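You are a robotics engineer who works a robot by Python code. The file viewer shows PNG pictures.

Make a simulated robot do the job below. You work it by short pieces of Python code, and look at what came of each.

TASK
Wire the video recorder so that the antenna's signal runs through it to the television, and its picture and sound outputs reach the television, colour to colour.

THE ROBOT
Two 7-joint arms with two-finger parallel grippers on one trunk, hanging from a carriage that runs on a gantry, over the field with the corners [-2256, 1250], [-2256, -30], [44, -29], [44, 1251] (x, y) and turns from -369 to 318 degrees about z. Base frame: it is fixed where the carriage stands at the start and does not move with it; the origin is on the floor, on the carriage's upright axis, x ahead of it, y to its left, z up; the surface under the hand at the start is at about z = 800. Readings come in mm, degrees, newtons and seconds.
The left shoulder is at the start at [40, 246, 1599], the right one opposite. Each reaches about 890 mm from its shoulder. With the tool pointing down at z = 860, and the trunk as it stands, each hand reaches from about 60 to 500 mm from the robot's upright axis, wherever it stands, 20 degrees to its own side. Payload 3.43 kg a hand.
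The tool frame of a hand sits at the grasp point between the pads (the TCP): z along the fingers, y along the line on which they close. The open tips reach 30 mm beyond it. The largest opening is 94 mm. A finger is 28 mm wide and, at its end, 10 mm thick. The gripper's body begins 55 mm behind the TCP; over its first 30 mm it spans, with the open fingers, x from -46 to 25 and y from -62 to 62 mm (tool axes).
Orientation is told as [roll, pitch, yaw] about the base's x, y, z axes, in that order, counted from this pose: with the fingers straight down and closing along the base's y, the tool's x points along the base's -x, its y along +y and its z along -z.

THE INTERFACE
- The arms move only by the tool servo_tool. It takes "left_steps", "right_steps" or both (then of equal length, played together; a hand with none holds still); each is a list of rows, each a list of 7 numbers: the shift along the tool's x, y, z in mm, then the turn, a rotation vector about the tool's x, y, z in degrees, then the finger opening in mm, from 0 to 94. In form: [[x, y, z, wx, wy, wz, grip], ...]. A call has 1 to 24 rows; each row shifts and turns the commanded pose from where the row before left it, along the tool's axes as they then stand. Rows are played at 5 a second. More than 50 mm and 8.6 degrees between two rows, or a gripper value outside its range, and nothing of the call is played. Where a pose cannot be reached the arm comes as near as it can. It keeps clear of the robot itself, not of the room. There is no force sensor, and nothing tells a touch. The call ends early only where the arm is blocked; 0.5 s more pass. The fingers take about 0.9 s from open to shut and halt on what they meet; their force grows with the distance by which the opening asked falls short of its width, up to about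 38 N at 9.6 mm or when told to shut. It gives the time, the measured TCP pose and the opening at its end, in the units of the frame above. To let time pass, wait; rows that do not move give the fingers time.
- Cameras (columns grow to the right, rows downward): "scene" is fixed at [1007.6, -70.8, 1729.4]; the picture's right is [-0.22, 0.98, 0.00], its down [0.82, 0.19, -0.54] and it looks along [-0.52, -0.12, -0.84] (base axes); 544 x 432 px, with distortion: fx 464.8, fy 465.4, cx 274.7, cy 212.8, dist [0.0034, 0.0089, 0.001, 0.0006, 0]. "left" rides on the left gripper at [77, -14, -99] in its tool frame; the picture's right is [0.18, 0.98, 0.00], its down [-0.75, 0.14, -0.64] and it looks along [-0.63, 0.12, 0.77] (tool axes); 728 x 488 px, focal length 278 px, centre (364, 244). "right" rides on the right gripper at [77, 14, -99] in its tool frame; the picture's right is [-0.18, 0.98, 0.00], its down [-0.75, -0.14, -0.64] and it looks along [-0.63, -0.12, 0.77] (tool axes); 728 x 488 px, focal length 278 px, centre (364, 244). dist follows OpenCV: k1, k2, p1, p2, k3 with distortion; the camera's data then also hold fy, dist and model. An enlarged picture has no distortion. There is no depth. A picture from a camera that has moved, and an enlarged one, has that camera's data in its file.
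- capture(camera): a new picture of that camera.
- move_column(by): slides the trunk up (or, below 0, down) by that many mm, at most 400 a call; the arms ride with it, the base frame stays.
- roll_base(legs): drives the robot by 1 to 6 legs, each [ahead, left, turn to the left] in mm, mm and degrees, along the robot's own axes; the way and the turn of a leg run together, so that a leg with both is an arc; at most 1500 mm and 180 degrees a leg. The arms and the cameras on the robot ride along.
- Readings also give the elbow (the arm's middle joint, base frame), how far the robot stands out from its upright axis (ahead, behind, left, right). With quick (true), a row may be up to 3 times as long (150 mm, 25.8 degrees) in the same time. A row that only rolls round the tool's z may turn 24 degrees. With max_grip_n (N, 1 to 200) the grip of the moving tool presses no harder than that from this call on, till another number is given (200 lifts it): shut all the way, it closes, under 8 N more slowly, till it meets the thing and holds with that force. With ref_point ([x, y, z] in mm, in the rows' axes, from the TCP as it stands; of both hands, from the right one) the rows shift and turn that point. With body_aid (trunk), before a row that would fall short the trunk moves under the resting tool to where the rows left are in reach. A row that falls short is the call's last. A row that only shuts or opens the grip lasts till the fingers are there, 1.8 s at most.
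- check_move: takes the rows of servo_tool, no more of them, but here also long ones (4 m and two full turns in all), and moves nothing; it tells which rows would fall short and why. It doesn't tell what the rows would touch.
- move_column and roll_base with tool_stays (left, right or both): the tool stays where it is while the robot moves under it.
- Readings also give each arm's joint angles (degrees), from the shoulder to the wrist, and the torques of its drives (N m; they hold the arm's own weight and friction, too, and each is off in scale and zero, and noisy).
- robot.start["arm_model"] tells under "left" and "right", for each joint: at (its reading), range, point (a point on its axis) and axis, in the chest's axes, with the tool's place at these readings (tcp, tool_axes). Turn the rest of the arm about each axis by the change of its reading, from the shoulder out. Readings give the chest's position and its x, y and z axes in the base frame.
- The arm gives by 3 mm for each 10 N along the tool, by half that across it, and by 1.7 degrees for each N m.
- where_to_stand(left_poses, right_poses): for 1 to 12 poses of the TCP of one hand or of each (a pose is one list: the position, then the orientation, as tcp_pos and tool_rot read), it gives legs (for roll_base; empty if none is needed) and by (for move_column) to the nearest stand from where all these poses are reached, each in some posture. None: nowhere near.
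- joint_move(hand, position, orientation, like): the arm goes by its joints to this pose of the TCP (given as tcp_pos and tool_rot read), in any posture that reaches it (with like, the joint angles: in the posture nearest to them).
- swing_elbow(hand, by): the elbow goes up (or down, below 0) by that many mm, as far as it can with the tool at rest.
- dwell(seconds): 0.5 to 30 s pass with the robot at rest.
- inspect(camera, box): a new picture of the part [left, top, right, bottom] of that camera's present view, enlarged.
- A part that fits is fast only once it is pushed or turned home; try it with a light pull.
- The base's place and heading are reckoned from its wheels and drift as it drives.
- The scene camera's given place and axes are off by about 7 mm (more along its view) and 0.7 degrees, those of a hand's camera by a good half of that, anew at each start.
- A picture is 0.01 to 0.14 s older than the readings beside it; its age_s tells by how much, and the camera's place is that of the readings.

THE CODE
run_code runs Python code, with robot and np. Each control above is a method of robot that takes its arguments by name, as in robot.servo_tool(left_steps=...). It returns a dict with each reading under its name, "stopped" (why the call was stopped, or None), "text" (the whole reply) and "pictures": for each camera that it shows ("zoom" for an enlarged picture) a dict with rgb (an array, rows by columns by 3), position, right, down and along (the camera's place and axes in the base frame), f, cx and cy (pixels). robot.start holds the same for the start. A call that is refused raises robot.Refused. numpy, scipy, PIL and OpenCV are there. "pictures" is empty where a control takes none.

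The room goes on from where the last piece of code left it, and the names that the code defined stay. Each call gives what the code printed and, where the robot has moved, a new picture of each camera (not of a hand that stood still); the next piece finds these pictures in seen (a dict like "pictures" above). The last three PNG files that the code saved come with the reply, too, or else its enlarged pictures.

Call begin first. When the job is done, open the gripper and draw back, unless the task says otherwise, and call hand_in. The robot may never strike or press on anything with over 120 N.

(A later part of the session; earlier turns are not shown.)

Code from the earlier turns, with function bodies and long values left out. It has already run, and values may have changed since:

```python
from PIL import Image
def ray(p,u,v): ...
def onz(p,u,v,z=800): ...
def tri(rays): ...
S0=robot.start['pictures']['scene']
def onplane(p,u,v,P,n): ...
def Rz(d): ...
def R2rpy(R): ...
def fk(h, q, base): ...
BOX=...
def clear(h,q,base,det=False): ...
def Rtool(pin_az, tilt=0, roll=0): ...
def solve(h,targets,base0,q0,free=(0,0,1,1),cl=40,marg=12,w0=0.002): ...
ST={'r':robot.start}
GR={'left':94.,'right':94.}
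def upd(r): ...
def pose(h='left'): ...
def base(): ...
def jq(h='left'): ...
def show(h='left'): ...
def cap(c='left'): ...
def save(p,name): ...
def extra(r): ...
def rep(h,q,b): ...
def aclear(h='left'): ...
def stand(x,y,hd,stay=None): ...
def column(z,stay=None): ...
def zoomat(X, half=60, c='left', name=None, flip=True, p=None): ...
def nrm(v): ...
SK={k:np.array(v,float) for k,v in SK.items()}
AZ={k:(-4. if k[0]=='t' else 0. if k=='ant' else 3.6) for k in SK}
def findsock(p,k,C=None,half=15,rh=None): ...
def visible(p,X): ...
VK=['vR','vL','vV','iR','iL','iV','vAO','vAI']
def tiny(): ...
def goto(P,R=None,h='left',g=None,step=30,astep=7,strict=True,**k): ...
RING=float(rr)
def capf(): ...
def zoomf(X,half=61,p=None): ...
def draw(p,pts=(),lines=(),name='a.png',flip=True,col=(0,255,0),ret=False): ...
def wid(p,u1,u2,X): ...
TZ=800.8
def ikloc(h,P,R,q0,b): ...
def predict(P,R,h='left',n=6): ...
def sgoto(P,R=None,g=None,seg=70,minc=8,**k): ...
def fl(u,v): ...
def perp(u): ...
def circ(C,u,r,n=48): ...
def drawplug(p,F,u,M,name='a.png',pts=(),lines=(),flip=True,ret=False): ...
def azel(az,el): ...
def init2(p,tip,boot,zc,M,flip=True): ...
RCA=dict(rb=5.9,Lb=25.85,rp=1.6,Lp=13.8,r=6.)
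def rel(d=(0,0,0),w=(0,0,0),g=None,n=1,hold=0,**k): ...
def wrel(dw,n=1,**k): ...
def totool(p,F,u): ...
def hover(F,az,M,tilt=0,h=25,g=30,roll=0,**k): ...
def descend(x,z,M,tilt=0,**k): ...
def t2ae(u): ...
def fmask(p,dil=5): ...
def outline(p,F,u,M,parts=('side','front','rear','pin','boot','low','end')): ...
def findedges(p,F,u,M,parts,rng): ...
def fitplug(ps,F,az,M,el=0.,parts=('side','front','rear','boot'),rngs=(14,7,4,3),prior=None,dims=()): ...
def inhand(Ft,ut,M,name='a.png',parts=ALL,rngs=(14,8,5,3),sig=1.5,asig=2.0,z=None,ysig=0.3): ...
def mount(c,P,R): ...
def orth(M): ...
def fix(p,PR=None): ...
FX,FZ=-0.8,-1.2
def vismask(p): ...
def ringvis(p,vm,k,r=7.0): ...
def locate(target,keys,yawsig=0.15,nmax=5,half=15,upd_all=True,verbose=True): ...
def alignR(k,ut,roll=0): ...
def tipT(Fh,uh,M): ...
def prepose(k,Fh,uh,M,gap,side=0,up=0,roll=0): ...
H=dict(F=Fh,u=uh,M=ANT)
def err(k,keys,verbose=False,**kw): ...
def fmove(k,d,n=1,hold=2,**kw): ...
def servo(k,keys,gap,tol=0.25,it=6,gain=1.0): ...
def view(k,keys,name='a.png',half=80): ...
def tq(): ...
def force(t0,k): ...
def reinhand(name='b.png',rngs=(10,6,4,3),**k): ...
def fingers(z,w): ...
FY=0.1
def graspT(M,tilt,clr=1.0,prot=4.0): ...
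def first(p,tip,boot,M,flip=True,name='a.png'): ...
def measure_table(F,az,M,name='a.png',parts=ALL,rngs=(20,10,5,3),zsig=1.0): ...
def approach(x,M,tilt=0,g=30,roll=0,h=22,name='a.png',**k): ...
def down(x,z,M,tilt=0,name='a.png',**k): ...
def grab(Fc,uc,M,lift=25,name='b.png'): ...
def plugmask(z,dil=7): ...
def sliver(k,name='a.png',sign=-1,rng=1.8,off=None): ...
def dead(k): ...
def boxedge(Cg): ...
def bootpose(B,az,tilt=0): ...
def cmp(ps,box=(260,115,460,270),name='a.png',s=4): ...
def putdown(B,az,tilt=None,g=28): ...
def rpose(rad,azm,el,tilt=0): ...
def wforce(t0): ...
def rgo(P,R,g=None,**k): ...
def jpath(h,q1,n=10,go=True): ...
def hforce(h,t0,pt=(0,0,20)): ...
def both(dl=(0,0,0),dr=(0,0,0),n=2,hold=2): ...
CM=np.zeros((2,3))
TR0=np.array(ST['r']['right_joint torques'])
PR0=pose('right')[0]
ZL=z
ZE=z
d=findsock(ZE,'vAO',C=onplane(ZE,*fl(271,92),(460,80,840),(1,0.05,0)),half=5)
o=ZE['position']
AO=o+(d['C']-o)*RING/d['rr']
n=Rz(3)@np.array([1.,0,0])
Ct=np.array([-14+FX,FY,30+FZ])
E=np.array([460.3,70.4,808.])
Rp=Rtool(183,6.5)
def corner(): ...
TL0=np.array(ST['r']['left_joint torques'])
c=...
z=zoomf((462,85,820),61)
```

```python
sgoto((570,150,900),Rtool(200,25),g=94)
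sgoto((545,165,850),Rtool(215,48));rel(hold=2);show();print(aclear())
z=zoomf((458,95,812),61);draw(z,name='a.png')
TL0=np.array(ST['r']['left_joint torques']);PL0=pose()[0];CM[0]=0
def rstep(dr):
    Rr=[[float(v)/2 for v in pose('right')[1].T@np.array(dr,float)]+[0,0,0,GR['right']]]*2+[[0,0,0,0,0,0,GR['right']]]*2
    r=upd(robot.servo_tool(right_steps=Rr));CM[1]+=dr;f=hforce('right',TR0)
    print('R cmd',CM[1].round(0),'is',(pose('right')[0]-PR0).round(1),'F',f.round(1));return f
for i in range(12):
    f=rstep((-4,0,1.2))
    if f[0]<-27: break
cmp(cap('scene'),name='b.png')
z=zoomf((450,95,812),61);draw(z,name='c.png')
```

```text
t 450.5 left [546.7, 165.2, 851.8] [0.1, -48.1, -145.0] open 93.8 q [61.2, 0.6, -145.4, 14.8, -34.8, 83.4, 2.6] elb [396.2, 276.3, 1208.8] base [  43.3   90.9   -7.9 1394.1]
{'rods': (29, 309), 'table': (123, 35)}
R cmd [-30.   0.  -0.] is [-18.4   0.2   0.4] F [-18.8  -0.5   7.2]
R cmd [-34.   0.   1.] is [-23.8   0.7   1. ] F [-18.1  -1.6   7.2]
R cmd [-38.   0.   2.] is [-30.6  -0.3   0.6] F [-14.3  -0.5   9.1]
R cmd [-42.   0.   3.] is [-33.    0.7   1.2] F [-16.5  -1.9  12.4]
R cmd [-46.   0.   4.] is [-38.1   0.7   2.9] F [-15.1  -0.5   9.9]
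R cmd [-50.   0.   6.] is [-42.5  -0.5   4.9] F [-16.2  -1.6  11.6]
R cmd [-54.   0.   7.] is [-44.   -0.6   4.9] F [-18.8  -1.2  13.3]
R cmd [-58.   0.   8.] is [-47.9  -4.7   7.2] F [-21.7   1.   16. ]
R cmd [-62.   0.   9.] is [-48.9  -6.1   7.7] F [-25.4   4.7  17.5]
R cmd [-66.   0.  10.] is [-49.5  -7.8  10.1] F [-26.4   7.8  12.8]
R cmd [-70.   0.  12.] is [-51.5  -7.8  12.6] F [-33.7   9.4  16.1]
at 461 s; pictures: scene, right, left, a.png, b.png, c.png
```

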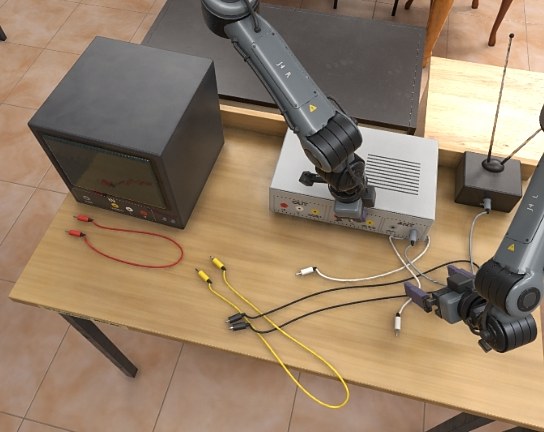

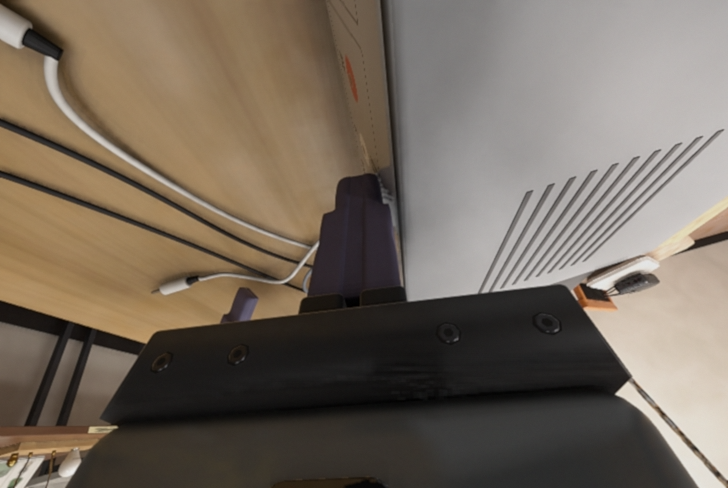

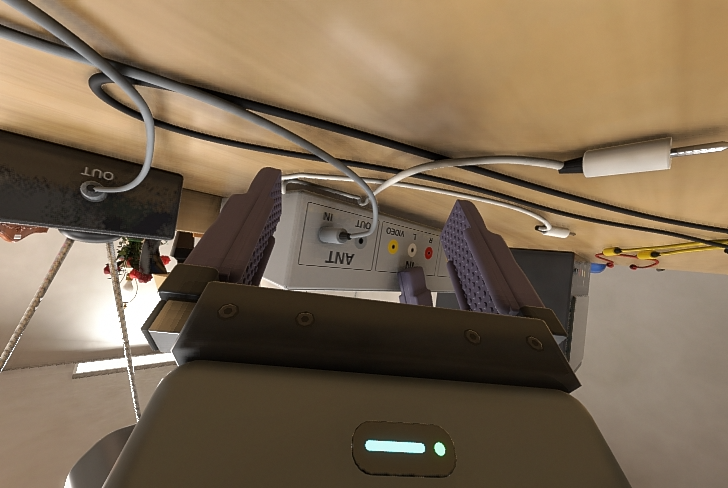

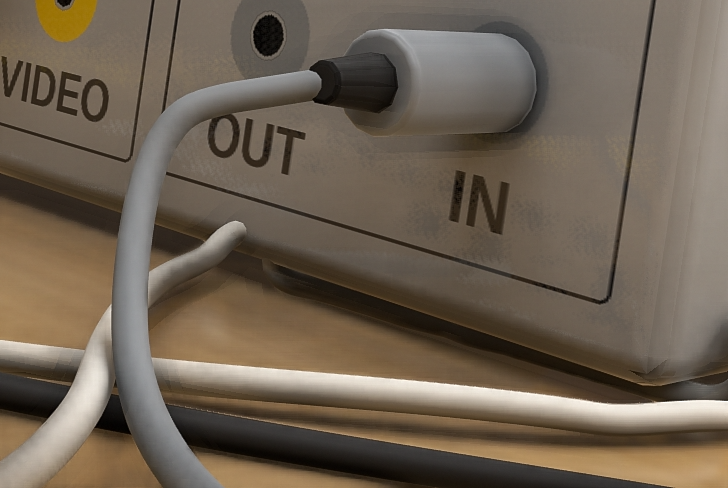

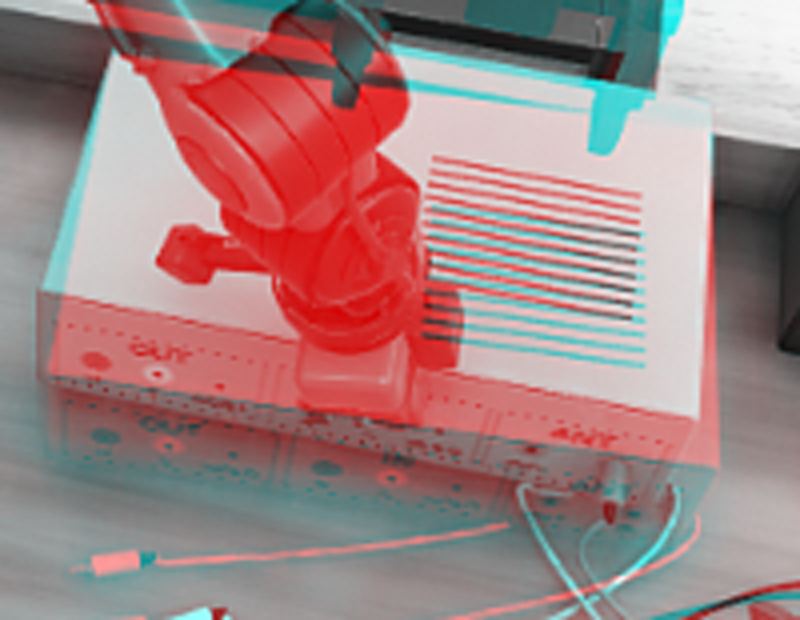

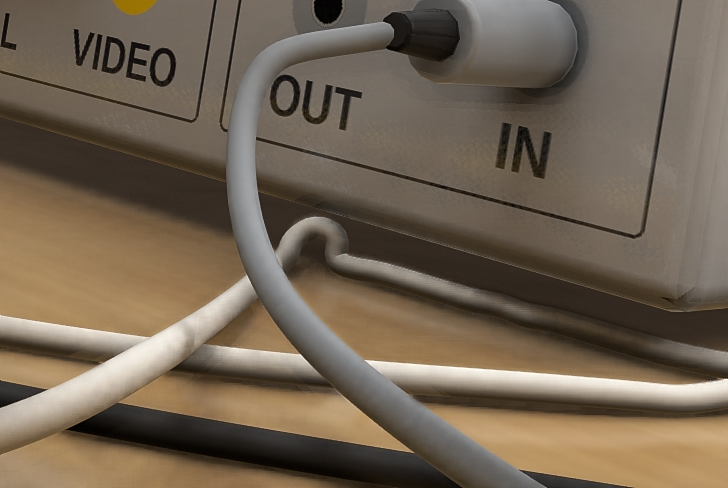

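```python
ps=cap('scene');Wg=onz(ps,398,323,807);print(Wg)
sgoto((590,140,900),Rtool(200,15),g=60)
sgoto((Wg[0]+5,Wg[1],890),Rtool(190,-8));rel(hold=2);show();print(aclear())
zz=zoomf(Wg,80);draw(zz)
```

```text
[639.91 103.63 807.  ]
t 465.7 left [642.7, 102.6, 887.8] [0.0, 7.9, -170.3] open 59.6 q [78.9, 1.6, -128.3, 51.2, -50.3, 6.1, -14.1] elb [438.7, 270.1, 1314.0] base [  45.3   89.2   -7.9 1396.7]
{}
at 466 s; pictures: scene, left, a.png
```

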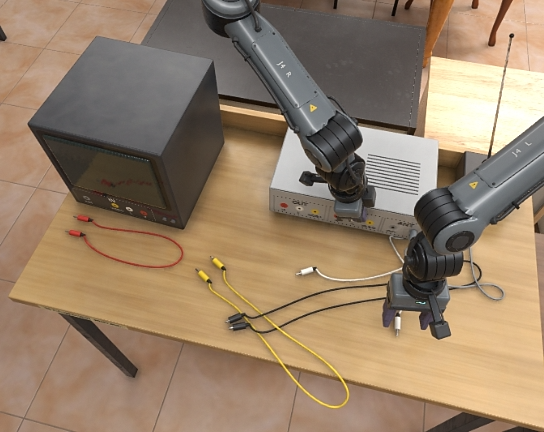

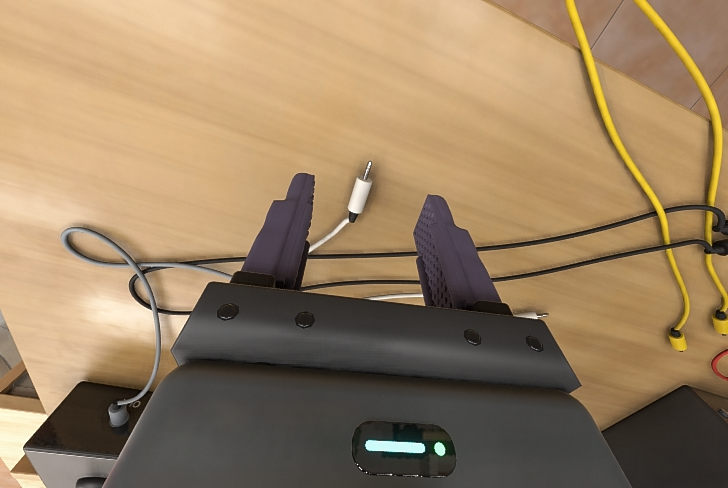

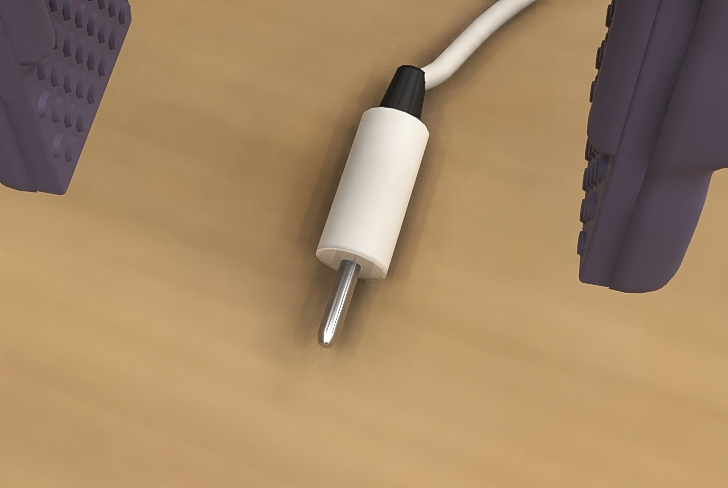

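```python
F,az,L=init2(zz,(325,347),(412,72),TZ+6,RCA);print(F,az,L)
Cb=F-azel(az,0)*13;R=Rtool(az+180,-8);Gt=np.array([FX,FY,25.3])
goto(Cb-R@Gt+[0,0,20],R,g=26,step=12);rel(hold=2);show()
p=capf();wrel(Cb-(p['P']+p['R']@Gt)+[0,0,4],n=2,hold=2)
p=capf();wrel(Cb-(p['P']+p['R']@Gt),hold=2)
rel(g=0,hold=3);print(ST['r']['left_opening']);wrel((0,0,12),n=2)
BT=Gt+Rtool(0,0).T@np.zeros(3)
P,R=pose();C=P+R@Gt;R2=Rtool(190,-38);goto(C+[0,0,12]-R2@Gt,R2,step=8,astep=5);rel(hold=2);show();print(aclear())
TL0=np.array(ST['r']['left_joint torques']);PL0=pose()[0]
for i in range(10):
    w,q,e=predict(pose()[0]+[14,0,0],R2)
    if q[3]<15 or e>1: print('reach');break
    wrel((12,1.5,0),n=2,hold=1);f=hforce('left',TL0);print((pose()[0]-PL0).round(1),f.round(1))
    if np.linalg.norm(f)>9: break
zs=zoomat((405,250),55,c='scene');save(zs,'a.png')
z=robot.inspect(camera='right',box=[130,170,400,351])['pictures']['zoom'];Image.fromarray(z['rgb'][::-1,::-1]).save('c.png')
```

```text
[643.86 103.04 806.8 ] 3.2604664663738347 49.533664675486406
t 467.6 left [629.8, 101.8, 850.2] [0.3, 8.0, -176.5] open 26.1 q [74.6, 1.3, -128.3, 49.0, -47.1, 3.8, -21.2] elb [431.4, 267.5, 1283.8] base [  46.    88.4   -7.9 1394.5]
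10.7
t 474.2 left [615.7, 98.9, 851.5] [0.2, 38.0, -170.0] open 10.7 q [71.8, 4.1, -127.7, 67.3, -44.2, -41.0, -5.5] elb [427.6, 284.6, 1268.1] base [  46.    88.4   -7.9 1394.1]
{'vcr': (67, 59), 'table': (144, 66)}
[13.5  3.8 -0.1] [ 1.3 -1.  -2.4]
[22.7  4.5 -0.4] [ 2.  -1.4 -2.8]
[37.6  4.3 -0.9] [ 1.2  0.1 -0.7]
[48.4  7.7 -0.6] [ 3.3 -1.2 -2.9]
[60.   9.5  0. ] [ 2.1 -0.1  0. ]
[74.  11.7  0.3] [ 3.  -0.3 -0.6]
[83.5 11.2 -0.4] [ 3.  -0.6 -0.4]
[97.  13.7  1.3] [ 4.1 -0.7 -1.2]
[108.7  15.8   1.6] [ 7.9 -2.4 -4.8]
at 482 s; pictures: scene, left, a.png, c.png
```

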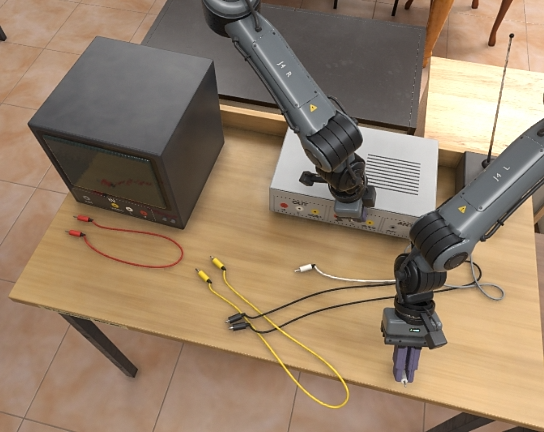

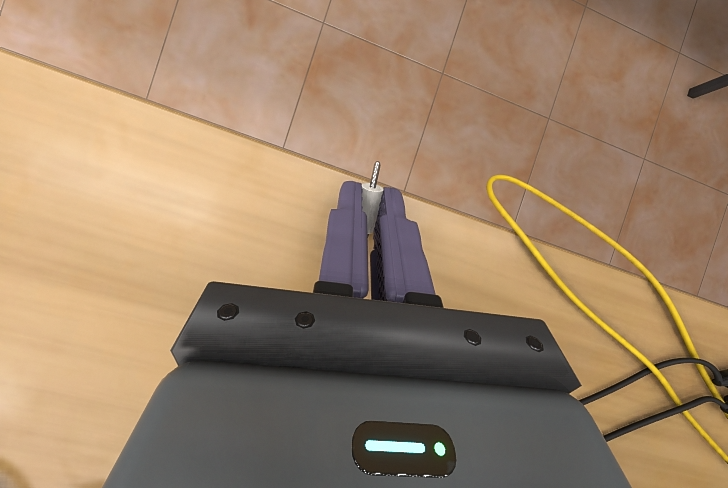

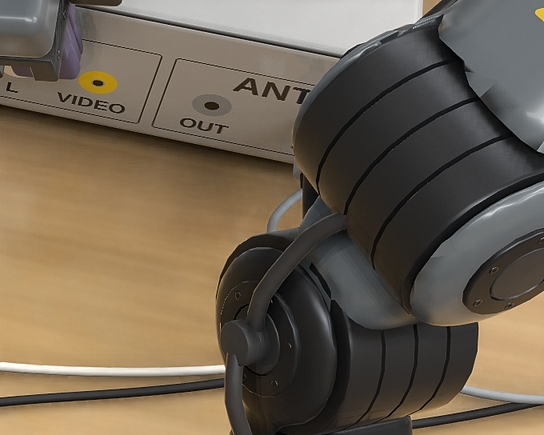

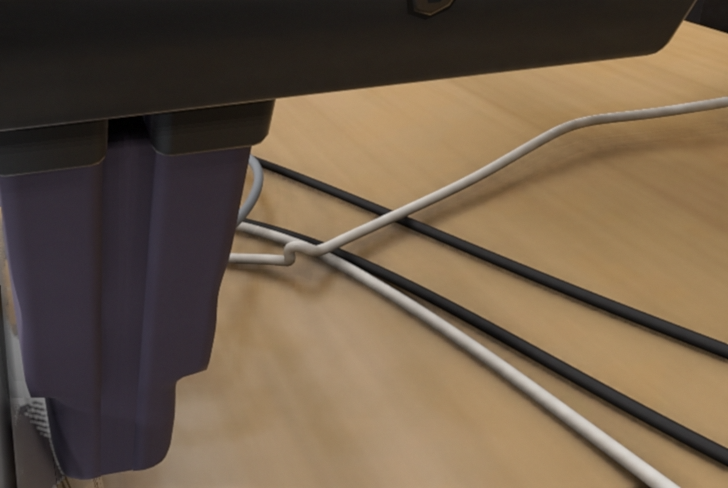

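```python
P,R=pose();C=P+R@Gt;print(C)
R2=Rtool(190,-25);goto(np.array([C[0]-22,C[1],TZ+22])-R2@Gt,R2,step=8,astep=5);show()
p=capf();low=min((p['P']+p['R']@np.array([s*14+FX,0,30+FZ]))[2] for s in(1,-1));wrel((0,0,TZ+4-low),n=2,hold=1)
rel(g=30,hold=4);wrel((-10,0,45),n=3)
sgoto((600,170,920),Rtool(200,5),g=94)
sgoto((545,190,880),Rtool(215,30));show();print(aclear())
z=zoomf((470,130,805),130);draw(z,name='a.png')
```

```text
[739.19 117.12 832.7 ]
t 483.4 left [707.0, 114.0, 844.3] [-0.3, 24.9, -170.3] open 10.7 q [65.5, -3.0, -118.5, 29.0, -42.7, -12.0, -31.6] elb [408.2, 239.5, 1243.1] base [  44.8   89.2   -7.9 1397.5]
t 491.6 left [545.9, 190.0, 880.4] [-0.3, -29.9, -144.8] open 93.9 q [66.4, 20.2, -100.9, 48.7, -71.2, 23.9, -19.4] elb [419.6, 373.4, 1256.5] base [  44.9   89.3   -7.9 1395.6]
{'rods': (65, 279)}
at 492 s; pictures: scene, left, a.png
```

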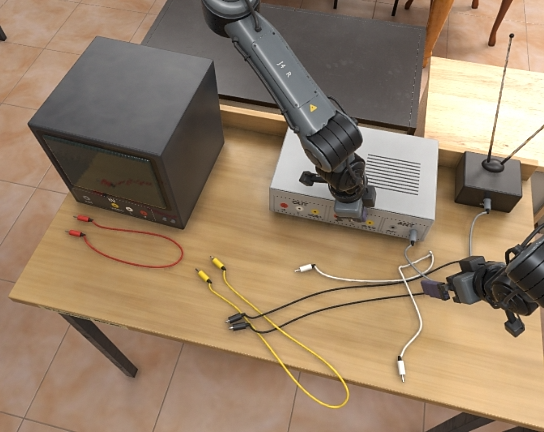

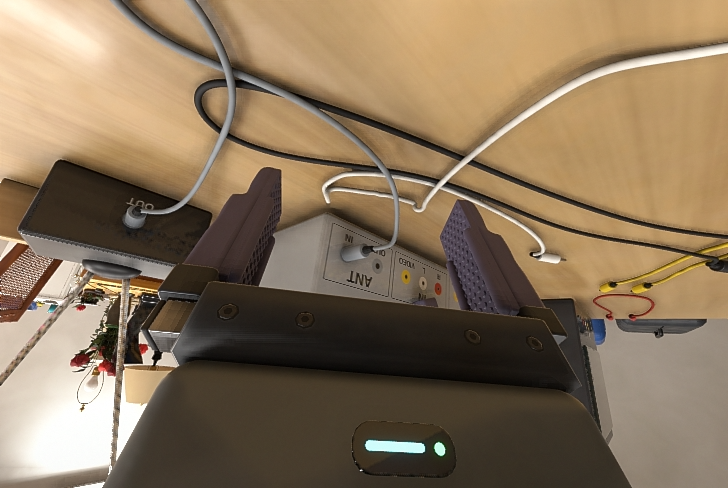

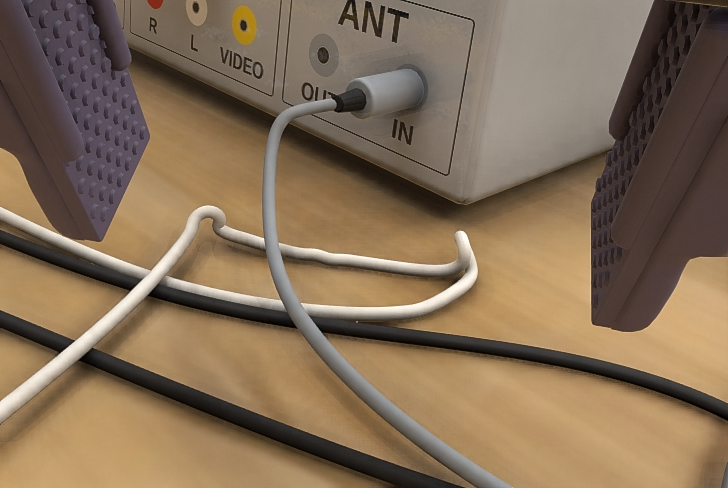

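```python
for i in range(12):
    f=rstep((1.2,0,-2.5))
    if f[2]<-3: break
for i in range(4):
    f=rstep((6,0,0.5))
    if f[0]>-1: break
rstep((15,0,0))
cmp(cap('scene'),name='b.png')
z=zoomf((450,130,815),130);draw(z,name='a.png')
```

```text
R cmd [-69.   0.   9.] is [-50.3  -6.6  10. ] F [-31.7   9.1  15.5]
R cmd [-68.   0.   7.] is [-50.5  -7.2   8.5] F [-30.8   8.5  16.4]
R cmd [-66.   0.   4.] is [-50.4  -5.9   3.6] F [-29.8   7.3  15.6]
R cmd [-65.   0.   2.] is [-51.4  -5.9   3.9] F [-27.7   7.5  13.5]
R cmd [-64.   0.  -1.] is [-51.2  -5.9   3.8] F [-25.1   6.9   5.3]
R cmd [-63.   0.  -3.] is [-51.   -5.9   3.8] F [-21.7   8.5  -1.7]
R cmd [-62.   0.  -6.] is [-49.7  -5.1   2.5] F [-19.    7.9  -6.9]
R cmd [-56.   0.  -5.] is [-49.7  -4.4  -0.1] F [-9.9  6.2 -8.3]
R cmd [-50.   0.  -5.] is [-49.   -1.3  -1.9] F [-5.   2.2 -1.9]
R cmd [-44.   0.  -4.] is [-44.2  -0.3  -2.6] F [-1.1  0.4  0.4]
R cmd [-38.   0.  -4.] is [-37.5  -0.8  -2.5] F [-1.8 -0.3  0.3]
R cmd [-23.   0.  -4.] is [-21.6   0.6  -2.5] F [-1.2 -0.4  1.2]
at 502 s; pictures: scene, right, left, b.png, a.png
```

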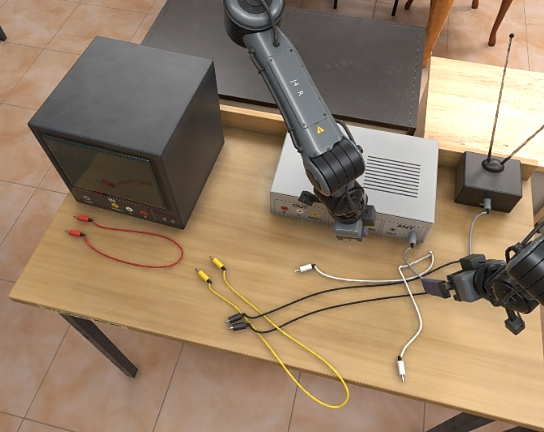

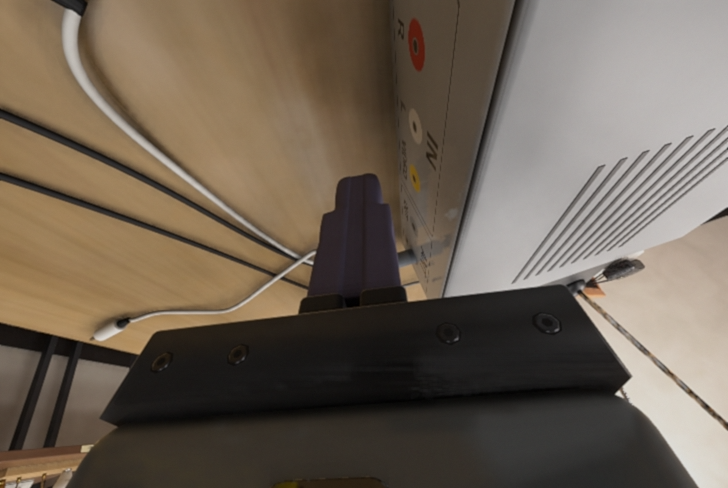

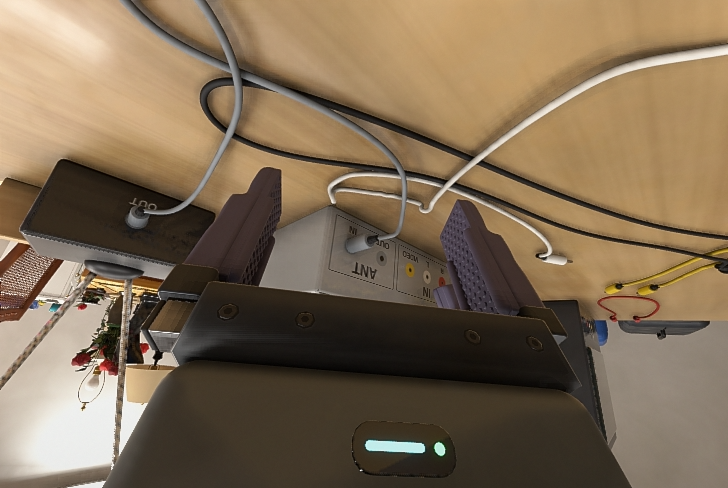

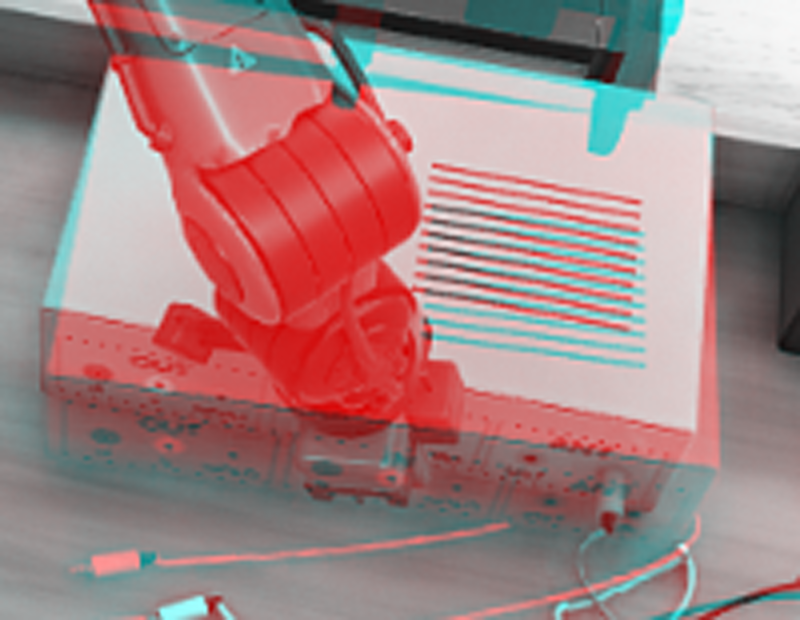

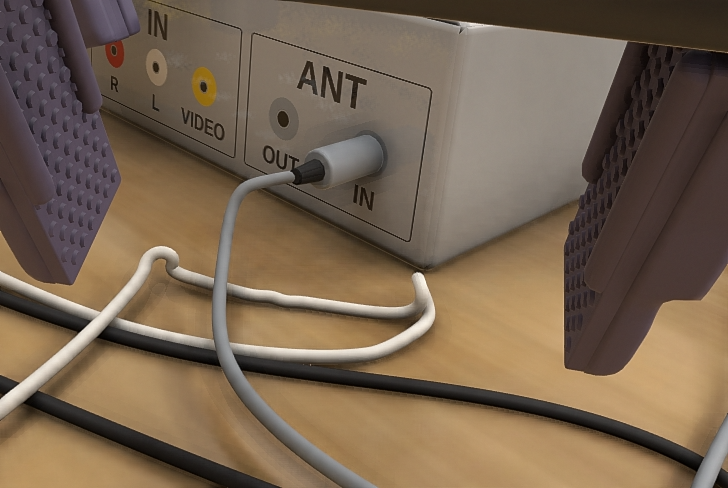

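```python
rgo((480,-60,980),Rtool(92,18,5))
ps=cap('scene');zs=zoomat((500,165),46,c='scene');save(zs,'a.png');ZR=zs
zs=zoomat((260,135),60,c='scene');save(zs,'b.png');ZR2=zs
```

```text
pred (140, 'vcr') [  77.46   30.23 -100.93   91.17  -62.19    4.16   50.54] 0.0
t 503.7 right [477.4, -60.7, 978.8] [5.0, -17.9, 90.4] open 0.0 q [77.7, 30.9, -101.5, 92.0, -61.5, 3.8, 50.9] elb [322.6, -344.1, 1322.6] base [  41.3   89.8   -7.9 1394.8]
{}
at 504 s; pictures: scene, right, a.png, b.png
```

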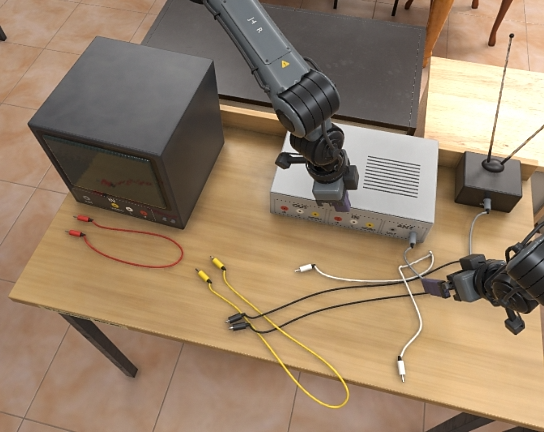

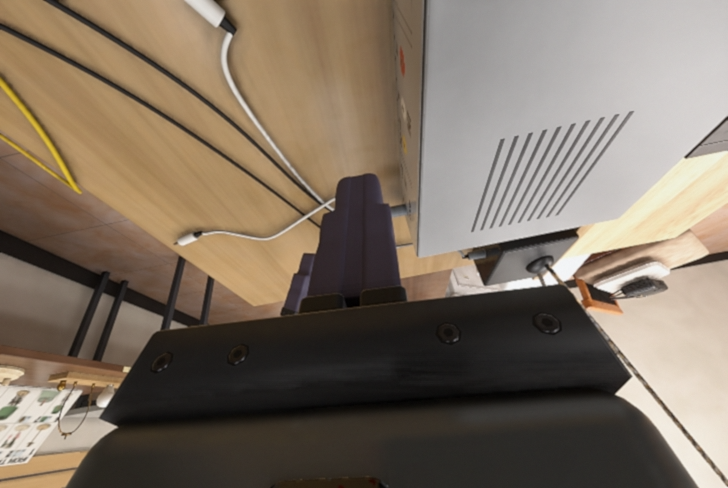

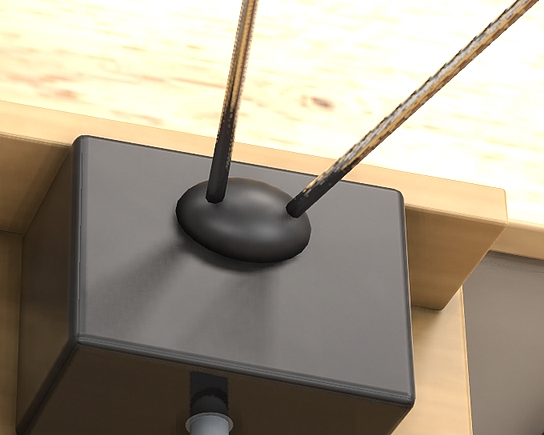

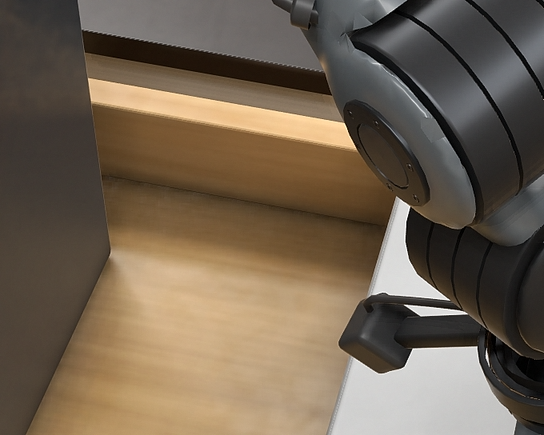

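```python
b_=onz(ZR,442,309,TZ);print(b_,onplane(ZR,508,222,b_,(1,0,0)))
b2=onz(ZR2,250,203,TZ);print(b2,onplane(ZR2,250,132,b2,(1,0,0)),onz(ZR2,250,108,880))
for nm,p,pts in(('now',ps,[(271,191.5),(434,222.5),(438,139.5)]),('start',S0,[(272,208),(440,231),(437,147),(288,129)])):
    print(nm,[onz(p,u,v,883).round(1) for u,v in pts])
tiny()
```

```text
[202.13 384.96 800.8 ] [202.13 384.66 859.55]
[ 195.08 -308.97  800.8 ] [ 195.08 -306.81  859.9 ] [ 196.22 -305.79  880.  ]
now [array([ 430.6, -210.5,  883. ]), array([431.9, 145.7, 883. ]), array([193.9, 145.2, 883. ])]
start [array([ 472.6, -198.5,  883. ]), array([450.3, 158.9, 883. ]), array([218.2, 143.8, 883. ]), array([ 240.6, -212. ,  883. ])]
at 504 s; pictures: t.png
```

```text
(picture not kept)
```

```python
rgo((540,-220,1150),Rtool(80,35,15))
qp=np.array([72,36,-18,74,-2,-44,11.]);q0=jq('right');b=base()
for t in np.linspace(0,1,6):
    qq=q0+(qp-q0)*t;P,R,pts,_=fk('right',qq,b);print(P.round(),pts[3].round(),round(clear('right',qq,b).min()))
r=upd(robot.joint_move(hand='right',position=[float(v) for v in P],orientation=[float(v) for v in R2rpy(R)],like=[float(v) for v in qp]));print(extra(r));show('right')
sgoto((600,130,960),Rtool(190,0));show();print(aclear());tiny()
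```

```text
pred (171, 'tv') [ 91.38  45.43 -95.79  75.36 -76.37  38.89  40.23] 0.0
t 506.5 right [541.8, -220.8, 1151.8] [18.4, -33.6, 69.4] open 0.0 q [96.3, 45.7, -104.2, 77.3, -70.3, 42.9, 43.6] elb [272.2, -414.1, 1416.0] base [  41.6   89.9   -7.9 1393.6]
{}
[ 540. -222. 1150.] [ 272. -414. 1414.] 106
[ 654. -176. 1225.] [ 282. -406. 1402.] 189
[ 744. -169. 1353.] [ 289. -399. 1388.] 259
[ 786. -227. 1498.] [ 293. -394. 1373.] 244
[ 772. -351. 1603.] [ 295. -390. 1355.] 226
[ 713. -504. 1626.] [ 294. -387. 1335.] 206

t 512.6 right [713.0, -504.8, 1625.4] [-121.2, -67.9, 89.4] open 0.0 q [-34.0, 139.7, 27.8, 74.1, -11.5, -33.1, 114.6] elb [191.4, -387.4, 1600.9] base [  42.2   90.7   -7.9 1395.2]
goto off by [ 5.1  -1.15  2.35] 0.4 | 
t 515.4 left [601.1, 127.9, 960.3] [-0.2, 0.1, -170.1] open 93.9 q [80.2, 15.5, -105.9, 67.2, -69.5, -2.0, -19.5] elb [448.8, 344.6, 1330.4] base [  42.1   90.9   -7.9 1395.2]
{}
at 515 s; pictures: scene, right, left, t.png
```

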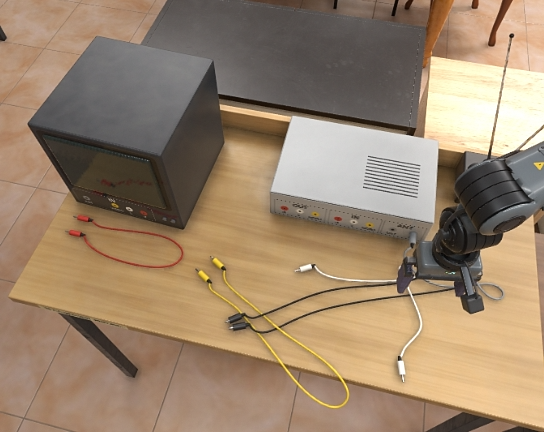

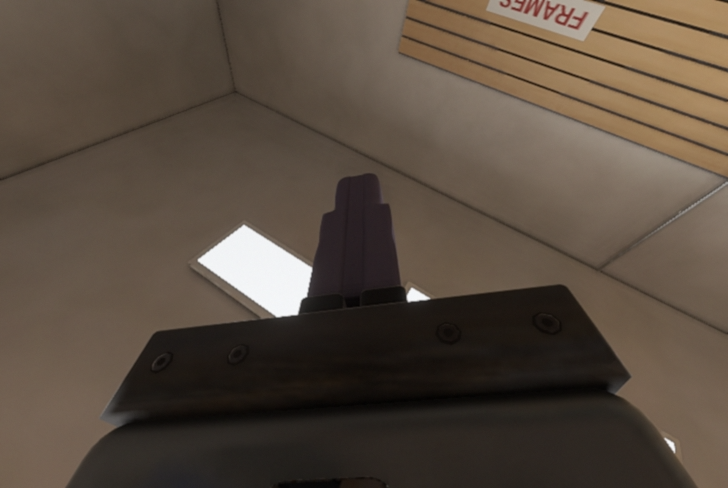

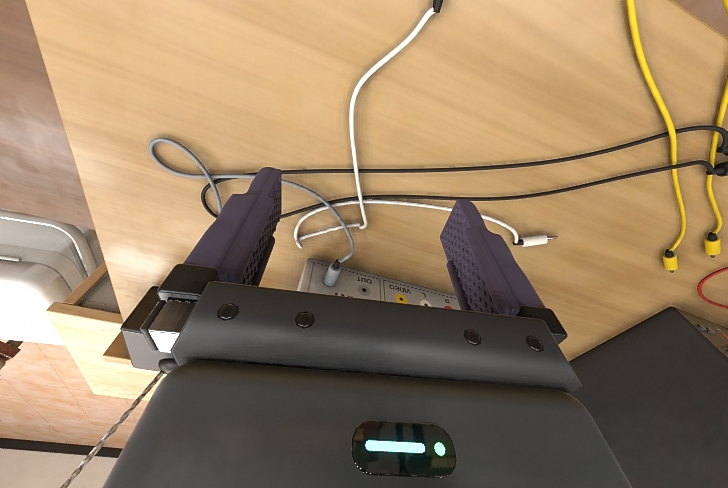

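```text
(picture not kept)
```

```python
column(1480,'left');stand(40,0,-35,'left');show();print(aclear())
stand(40,-26,-60,'left');show();print(aclear())
BOX['vcr']=(np.array([313.,-33,843]),np.array([119.,179,43]),0.)
# layout along the panel
LAY=dict(zip(VK,np.cumsum([0,35.9,35.9,51.9,35.9,35.9,50.9,44.9])))
for k in VK: SK[k]=np.array([432.,-180+LAY[k],836]);AZ[k]=0.
sgoto((520,-30,890),Rtool(180,15));show();print(aclear())
locate('iL',VK,yawsig=3,half=18,nmax=8);locate('iL',VK,yawsig=1,half=6,nmax=8);print(SK['vR'],SK['vAO'],AZ['vL'])
p=capf();draw(p,[SK[k] for k in VK])
```

```text
t 523.9 left [603.9, 122.3, 960.3] [-0.1, 0.0, -171.2] open 93.9 q [68.2, 64.4, -109.2, 92.6, -51.4, -10.9, -19.4] elb [513.7, 323.4, 1406.4] base [  40.4    0.4  -35.4 1480.8]
{}

t 528.6 left [603.1, 124.0, 960.1] [0.1, 0.2, -171.0] open 93.9 q [52.5, 97.4, -115.2, 105.3, -27.8, -9.3, -19.7] elb [557.7, 249.2, 1479.4] base [  40.3  -25.1  -60.1 1481.1]
{}
t 530.5 left [521.5, -28.6, 886.8] [-0.3, -15.1, -179.7] open 93.9 q [53.7, 70.1, -113.8, 94.3, -35.3, -0.5, -10.6] elb [595.4, 125.0, 1385.7] base [  39.9  -25.   -60.1 1478.8]
{}
locate iL ['iL', 'iR', 'iV', 'vV'] shift [-1.98 -0.12 -0.67 -0.01  0.47] sd [0.27 0.07 0.18] rms 0.49
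locate iL ['iL', 'iR', 'iV', 'vV'] shift [-0.01  0.   -0.01 -0.01  0.  ] sd [0.27 0.07 0.18] rms 0.52
[ 431.32 -180.12  835.32] [429.3   66.28 835.32] 0.4691830141224352
at 530 s; pictures: scene, right, left, a.png
```

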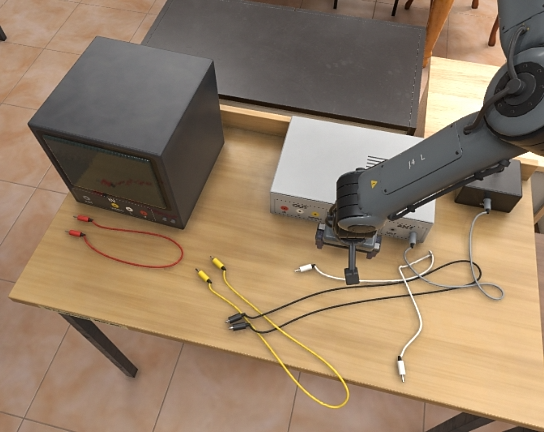

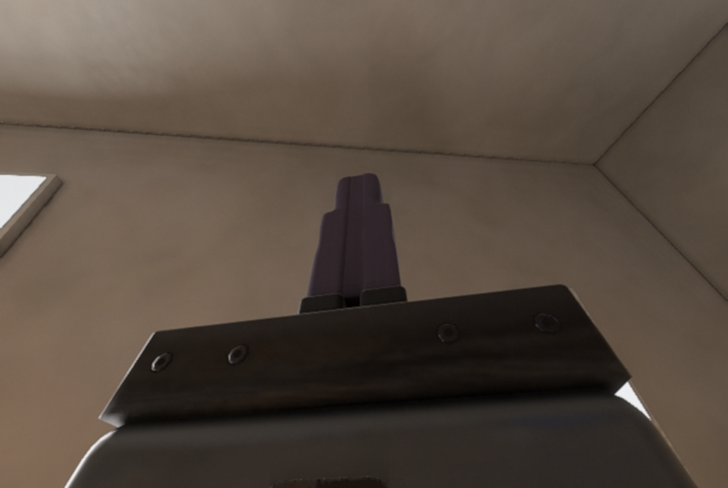

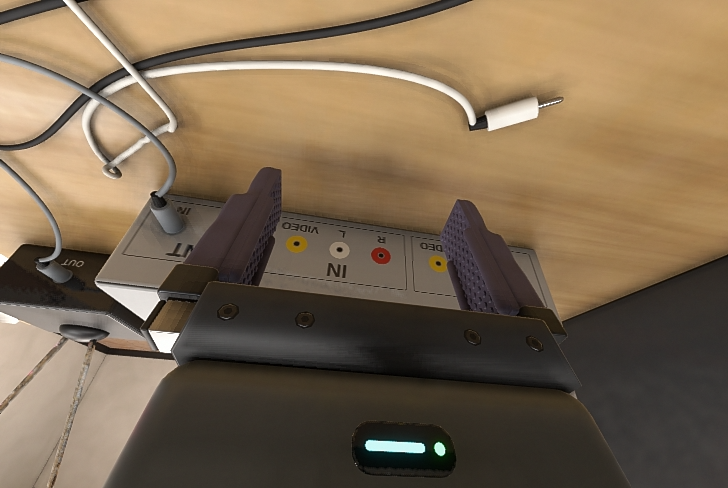

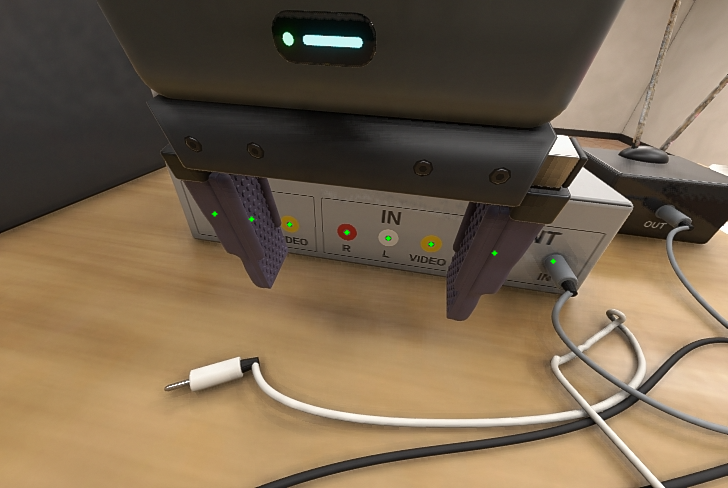

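```python
sgoto((620,60,930),Rtool(190,0));sgoto((715,120,890),Rtool(200,0));show()
ps=cap('scene');zz=zoomf((725,122,807),80);draw(zz)
for az in(20,):
    for q0 in([40,70,-100,60,-30,20,150],[-20,80,-40,60,-20,20,150],[40,70,-100,60,-30,20,-160]):
        c,q,b=solve('left',[(np.array([720,120,831.]),Rtool(az,5))],base(),q0,free=(0,0,0,0),w0=0.01,marg=6);print(round(c,1),rep('left',q[0],b))
```

```text
t 533.1 left [713.3, 119.4, 890.7] [-0.1, 0.2, -160.0] open 93.9 q [45.6, 79.7, -112.2, 72.7, -24.0, 8.4, -9.6] elb [584.2, 179.3, 1410.2] base [  39.8  -25.2  -60.1 1478.8]
0.0 q=[ 24.  70. -89.  60. -23.   4. 166.] elb=[ 569.  166. 1347.] armclear table 164
0.1 q=[ -2.  66. -45.  58. -36.  -4. 148.] elb=[ 542.  198. 1320.] armclear table 164
1.4 q=[  54.   65. -144.   62.   -4.    8. -171.] elb=[ 590.  110. 1364.] armclear table 164
at 533 s; pictures: scene, left, a.png
```

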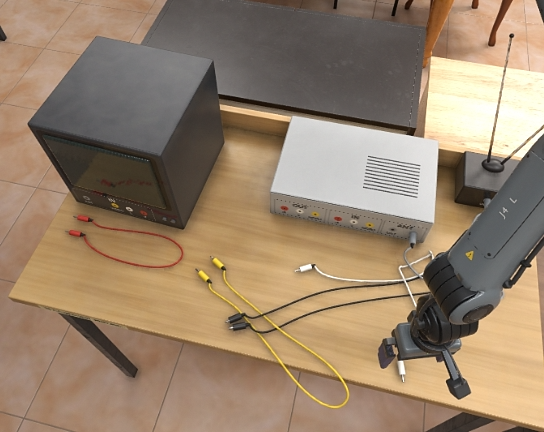

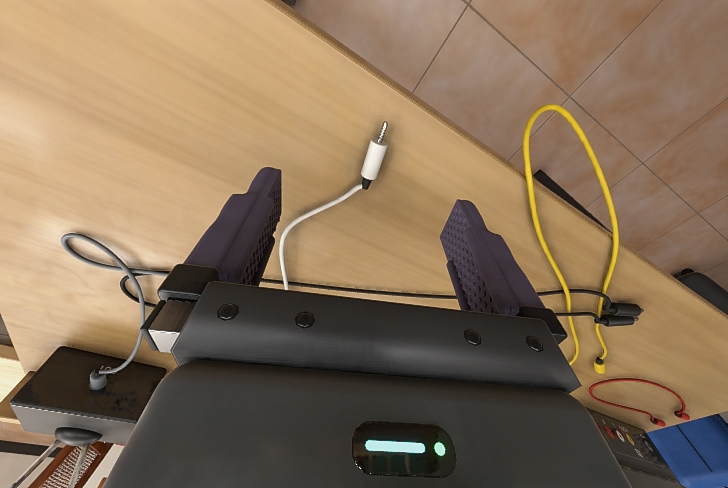

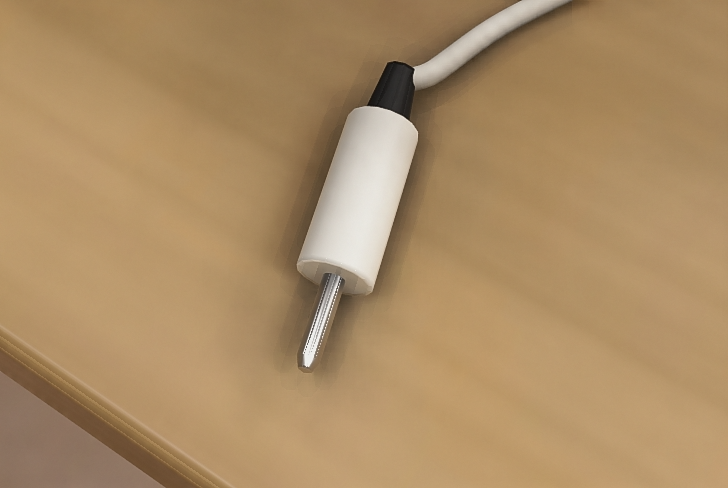

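```python
F,az,L=init2(zz,(305,373),(400,68),TZ+6,RCA);print(F,az,L)
sgoto((715,120,880),Rtool(-80,0));sgoto((715,120,875),Rtool(-10,3),g=28);show()
kw=dict(tilt=5,prot=3.5,clr=0.8)
x,z=approach(np.array(list(F)+[az,0]),RCA,g=28,name=None,**kw)
x,z,Fc,uc=down(x,z,RCA,name='a.png',**kw)
```

```text
[731.34 120.8  806.8 ] 15.164768764478366 49.9414864011132
t 538.3 left [713.9, 119.8, 874.7] [-0.1, -2.9, -10.0] open 27.8 q [29.5, 78.5, -95.2, 71.0, -22.5, 5.2, 138.2] elb [581.5, 183.7, 1392.6] base [  39.7  -25.5  -60.1 1480.3]
plug [732.59 120.79 807.86  14.53  -0.57] sd [0.17 0.08 0.21] med 0.23
{} [ 25.4  74.9 -90.7  68.5 -23.2   1.  162.9]
 to go [ -0.39   0.78 -21.63] yaw err -0.66
plug [731.43 121.05 807.04  14.57  -0.54] sd [0.17 0.08 0.19] med 0.24
 to go [-0.48  0.03 -5.82] yaw err -0.58
plug [731.98 120.73 806.98  14.55  -0.57] sd [0.17 0.08 0.18] med 0.24
 at grasp [-18.99   0.26  25.77] want [-18.53   0.1   26.36] world [0.35 0.27 0.63]
at 542 s; pictures: scene, left, a.png
```

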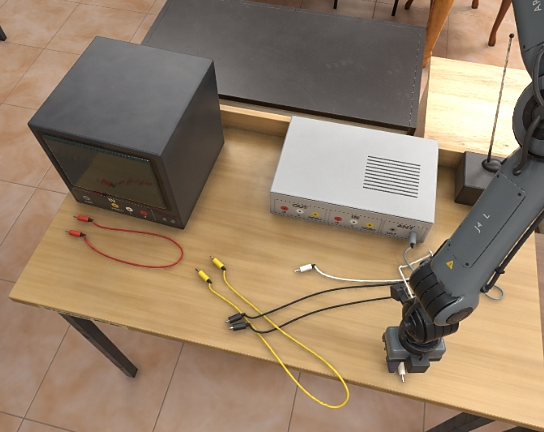

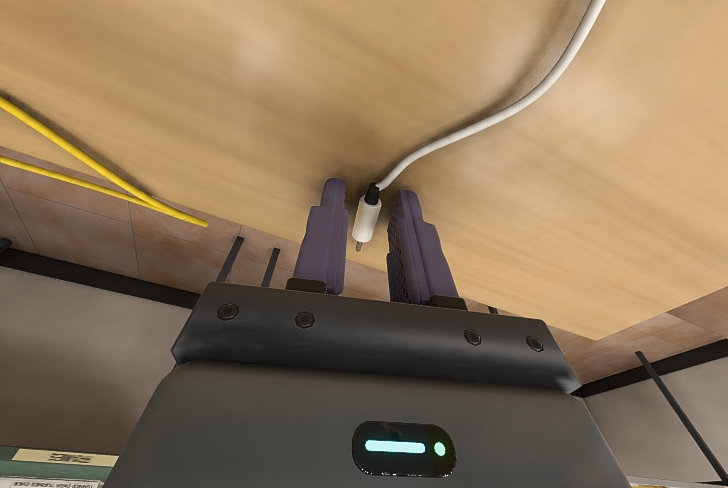

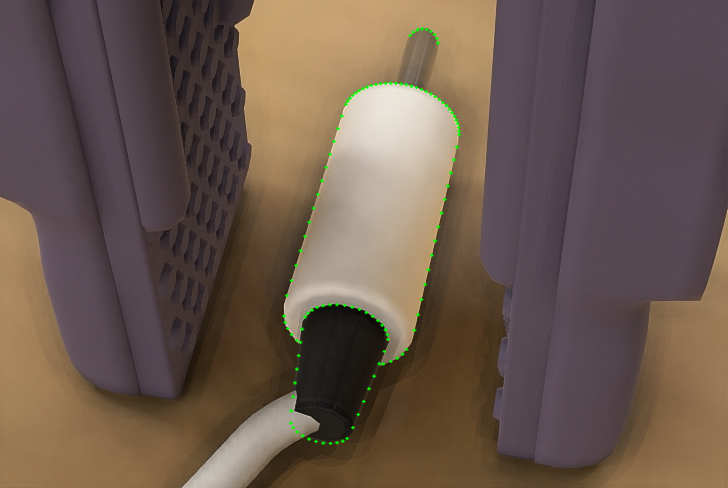

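```python
grab(Fc,uc,RCA,name='b.png')
sgoto((650,10,890),Rtool(-70,5),step=15,astep=5)
sgoto((560,-130,895),Rtool(-140,5),step=15,astep=5)
P,R=prepose('vL',H['F'],H['u'],RCA,22,up=2);sgoto(P,R,step=12,astep=5);rel(hold=2);show();print(aclear())
F,u=reinhand('b.png');H.update(F=F,u=nrm([u[0],0,u[2]]))
e,p=err('vL',VK,verbose=True);view('vL',VK,half=110)
```

```text
opening 10.7
inhand F [-19.02   0.17  25.86] dF [-0.02  0.07  0.09] tilt 5.88 yaw -0.07 sd [0.24 0.14 0.3  0.11 0.29] med 0.4
t 554.9 left [486.8, -142.4, 862.5] [-0.2, -6.0, -179.1] open 10.7 q [55.0, 53.1, -111.6, 89.6, -39.1, -13.9, 2.2] elb [580.7, 32.5, 1341.2] base [  40.1  -26.   -60.1 1481.1]
{'vcr': (126, 39)}
inhand F [-18.97   0.2   25.78] dF [ 0.04  0.03 -0.08] tilt 5.95 yaw 0.18 sd [0.28 0.07 0.28 0.1  0.3 ] med 0.27
locate vL ['vV', 'iR', 'iL', 'iV'] shift [-0.48 -1.22  0.31  0.09 -0.13] sd [0.3  0.09 0.25] rms 0.58
  gap 21.10 side 2.19 up 2.52 | yaw -0.32 pitch 0.02 tcp [486.8, -142.4, 862.5]
at 555 s; pictures: scene, left, b.png, a.png
```

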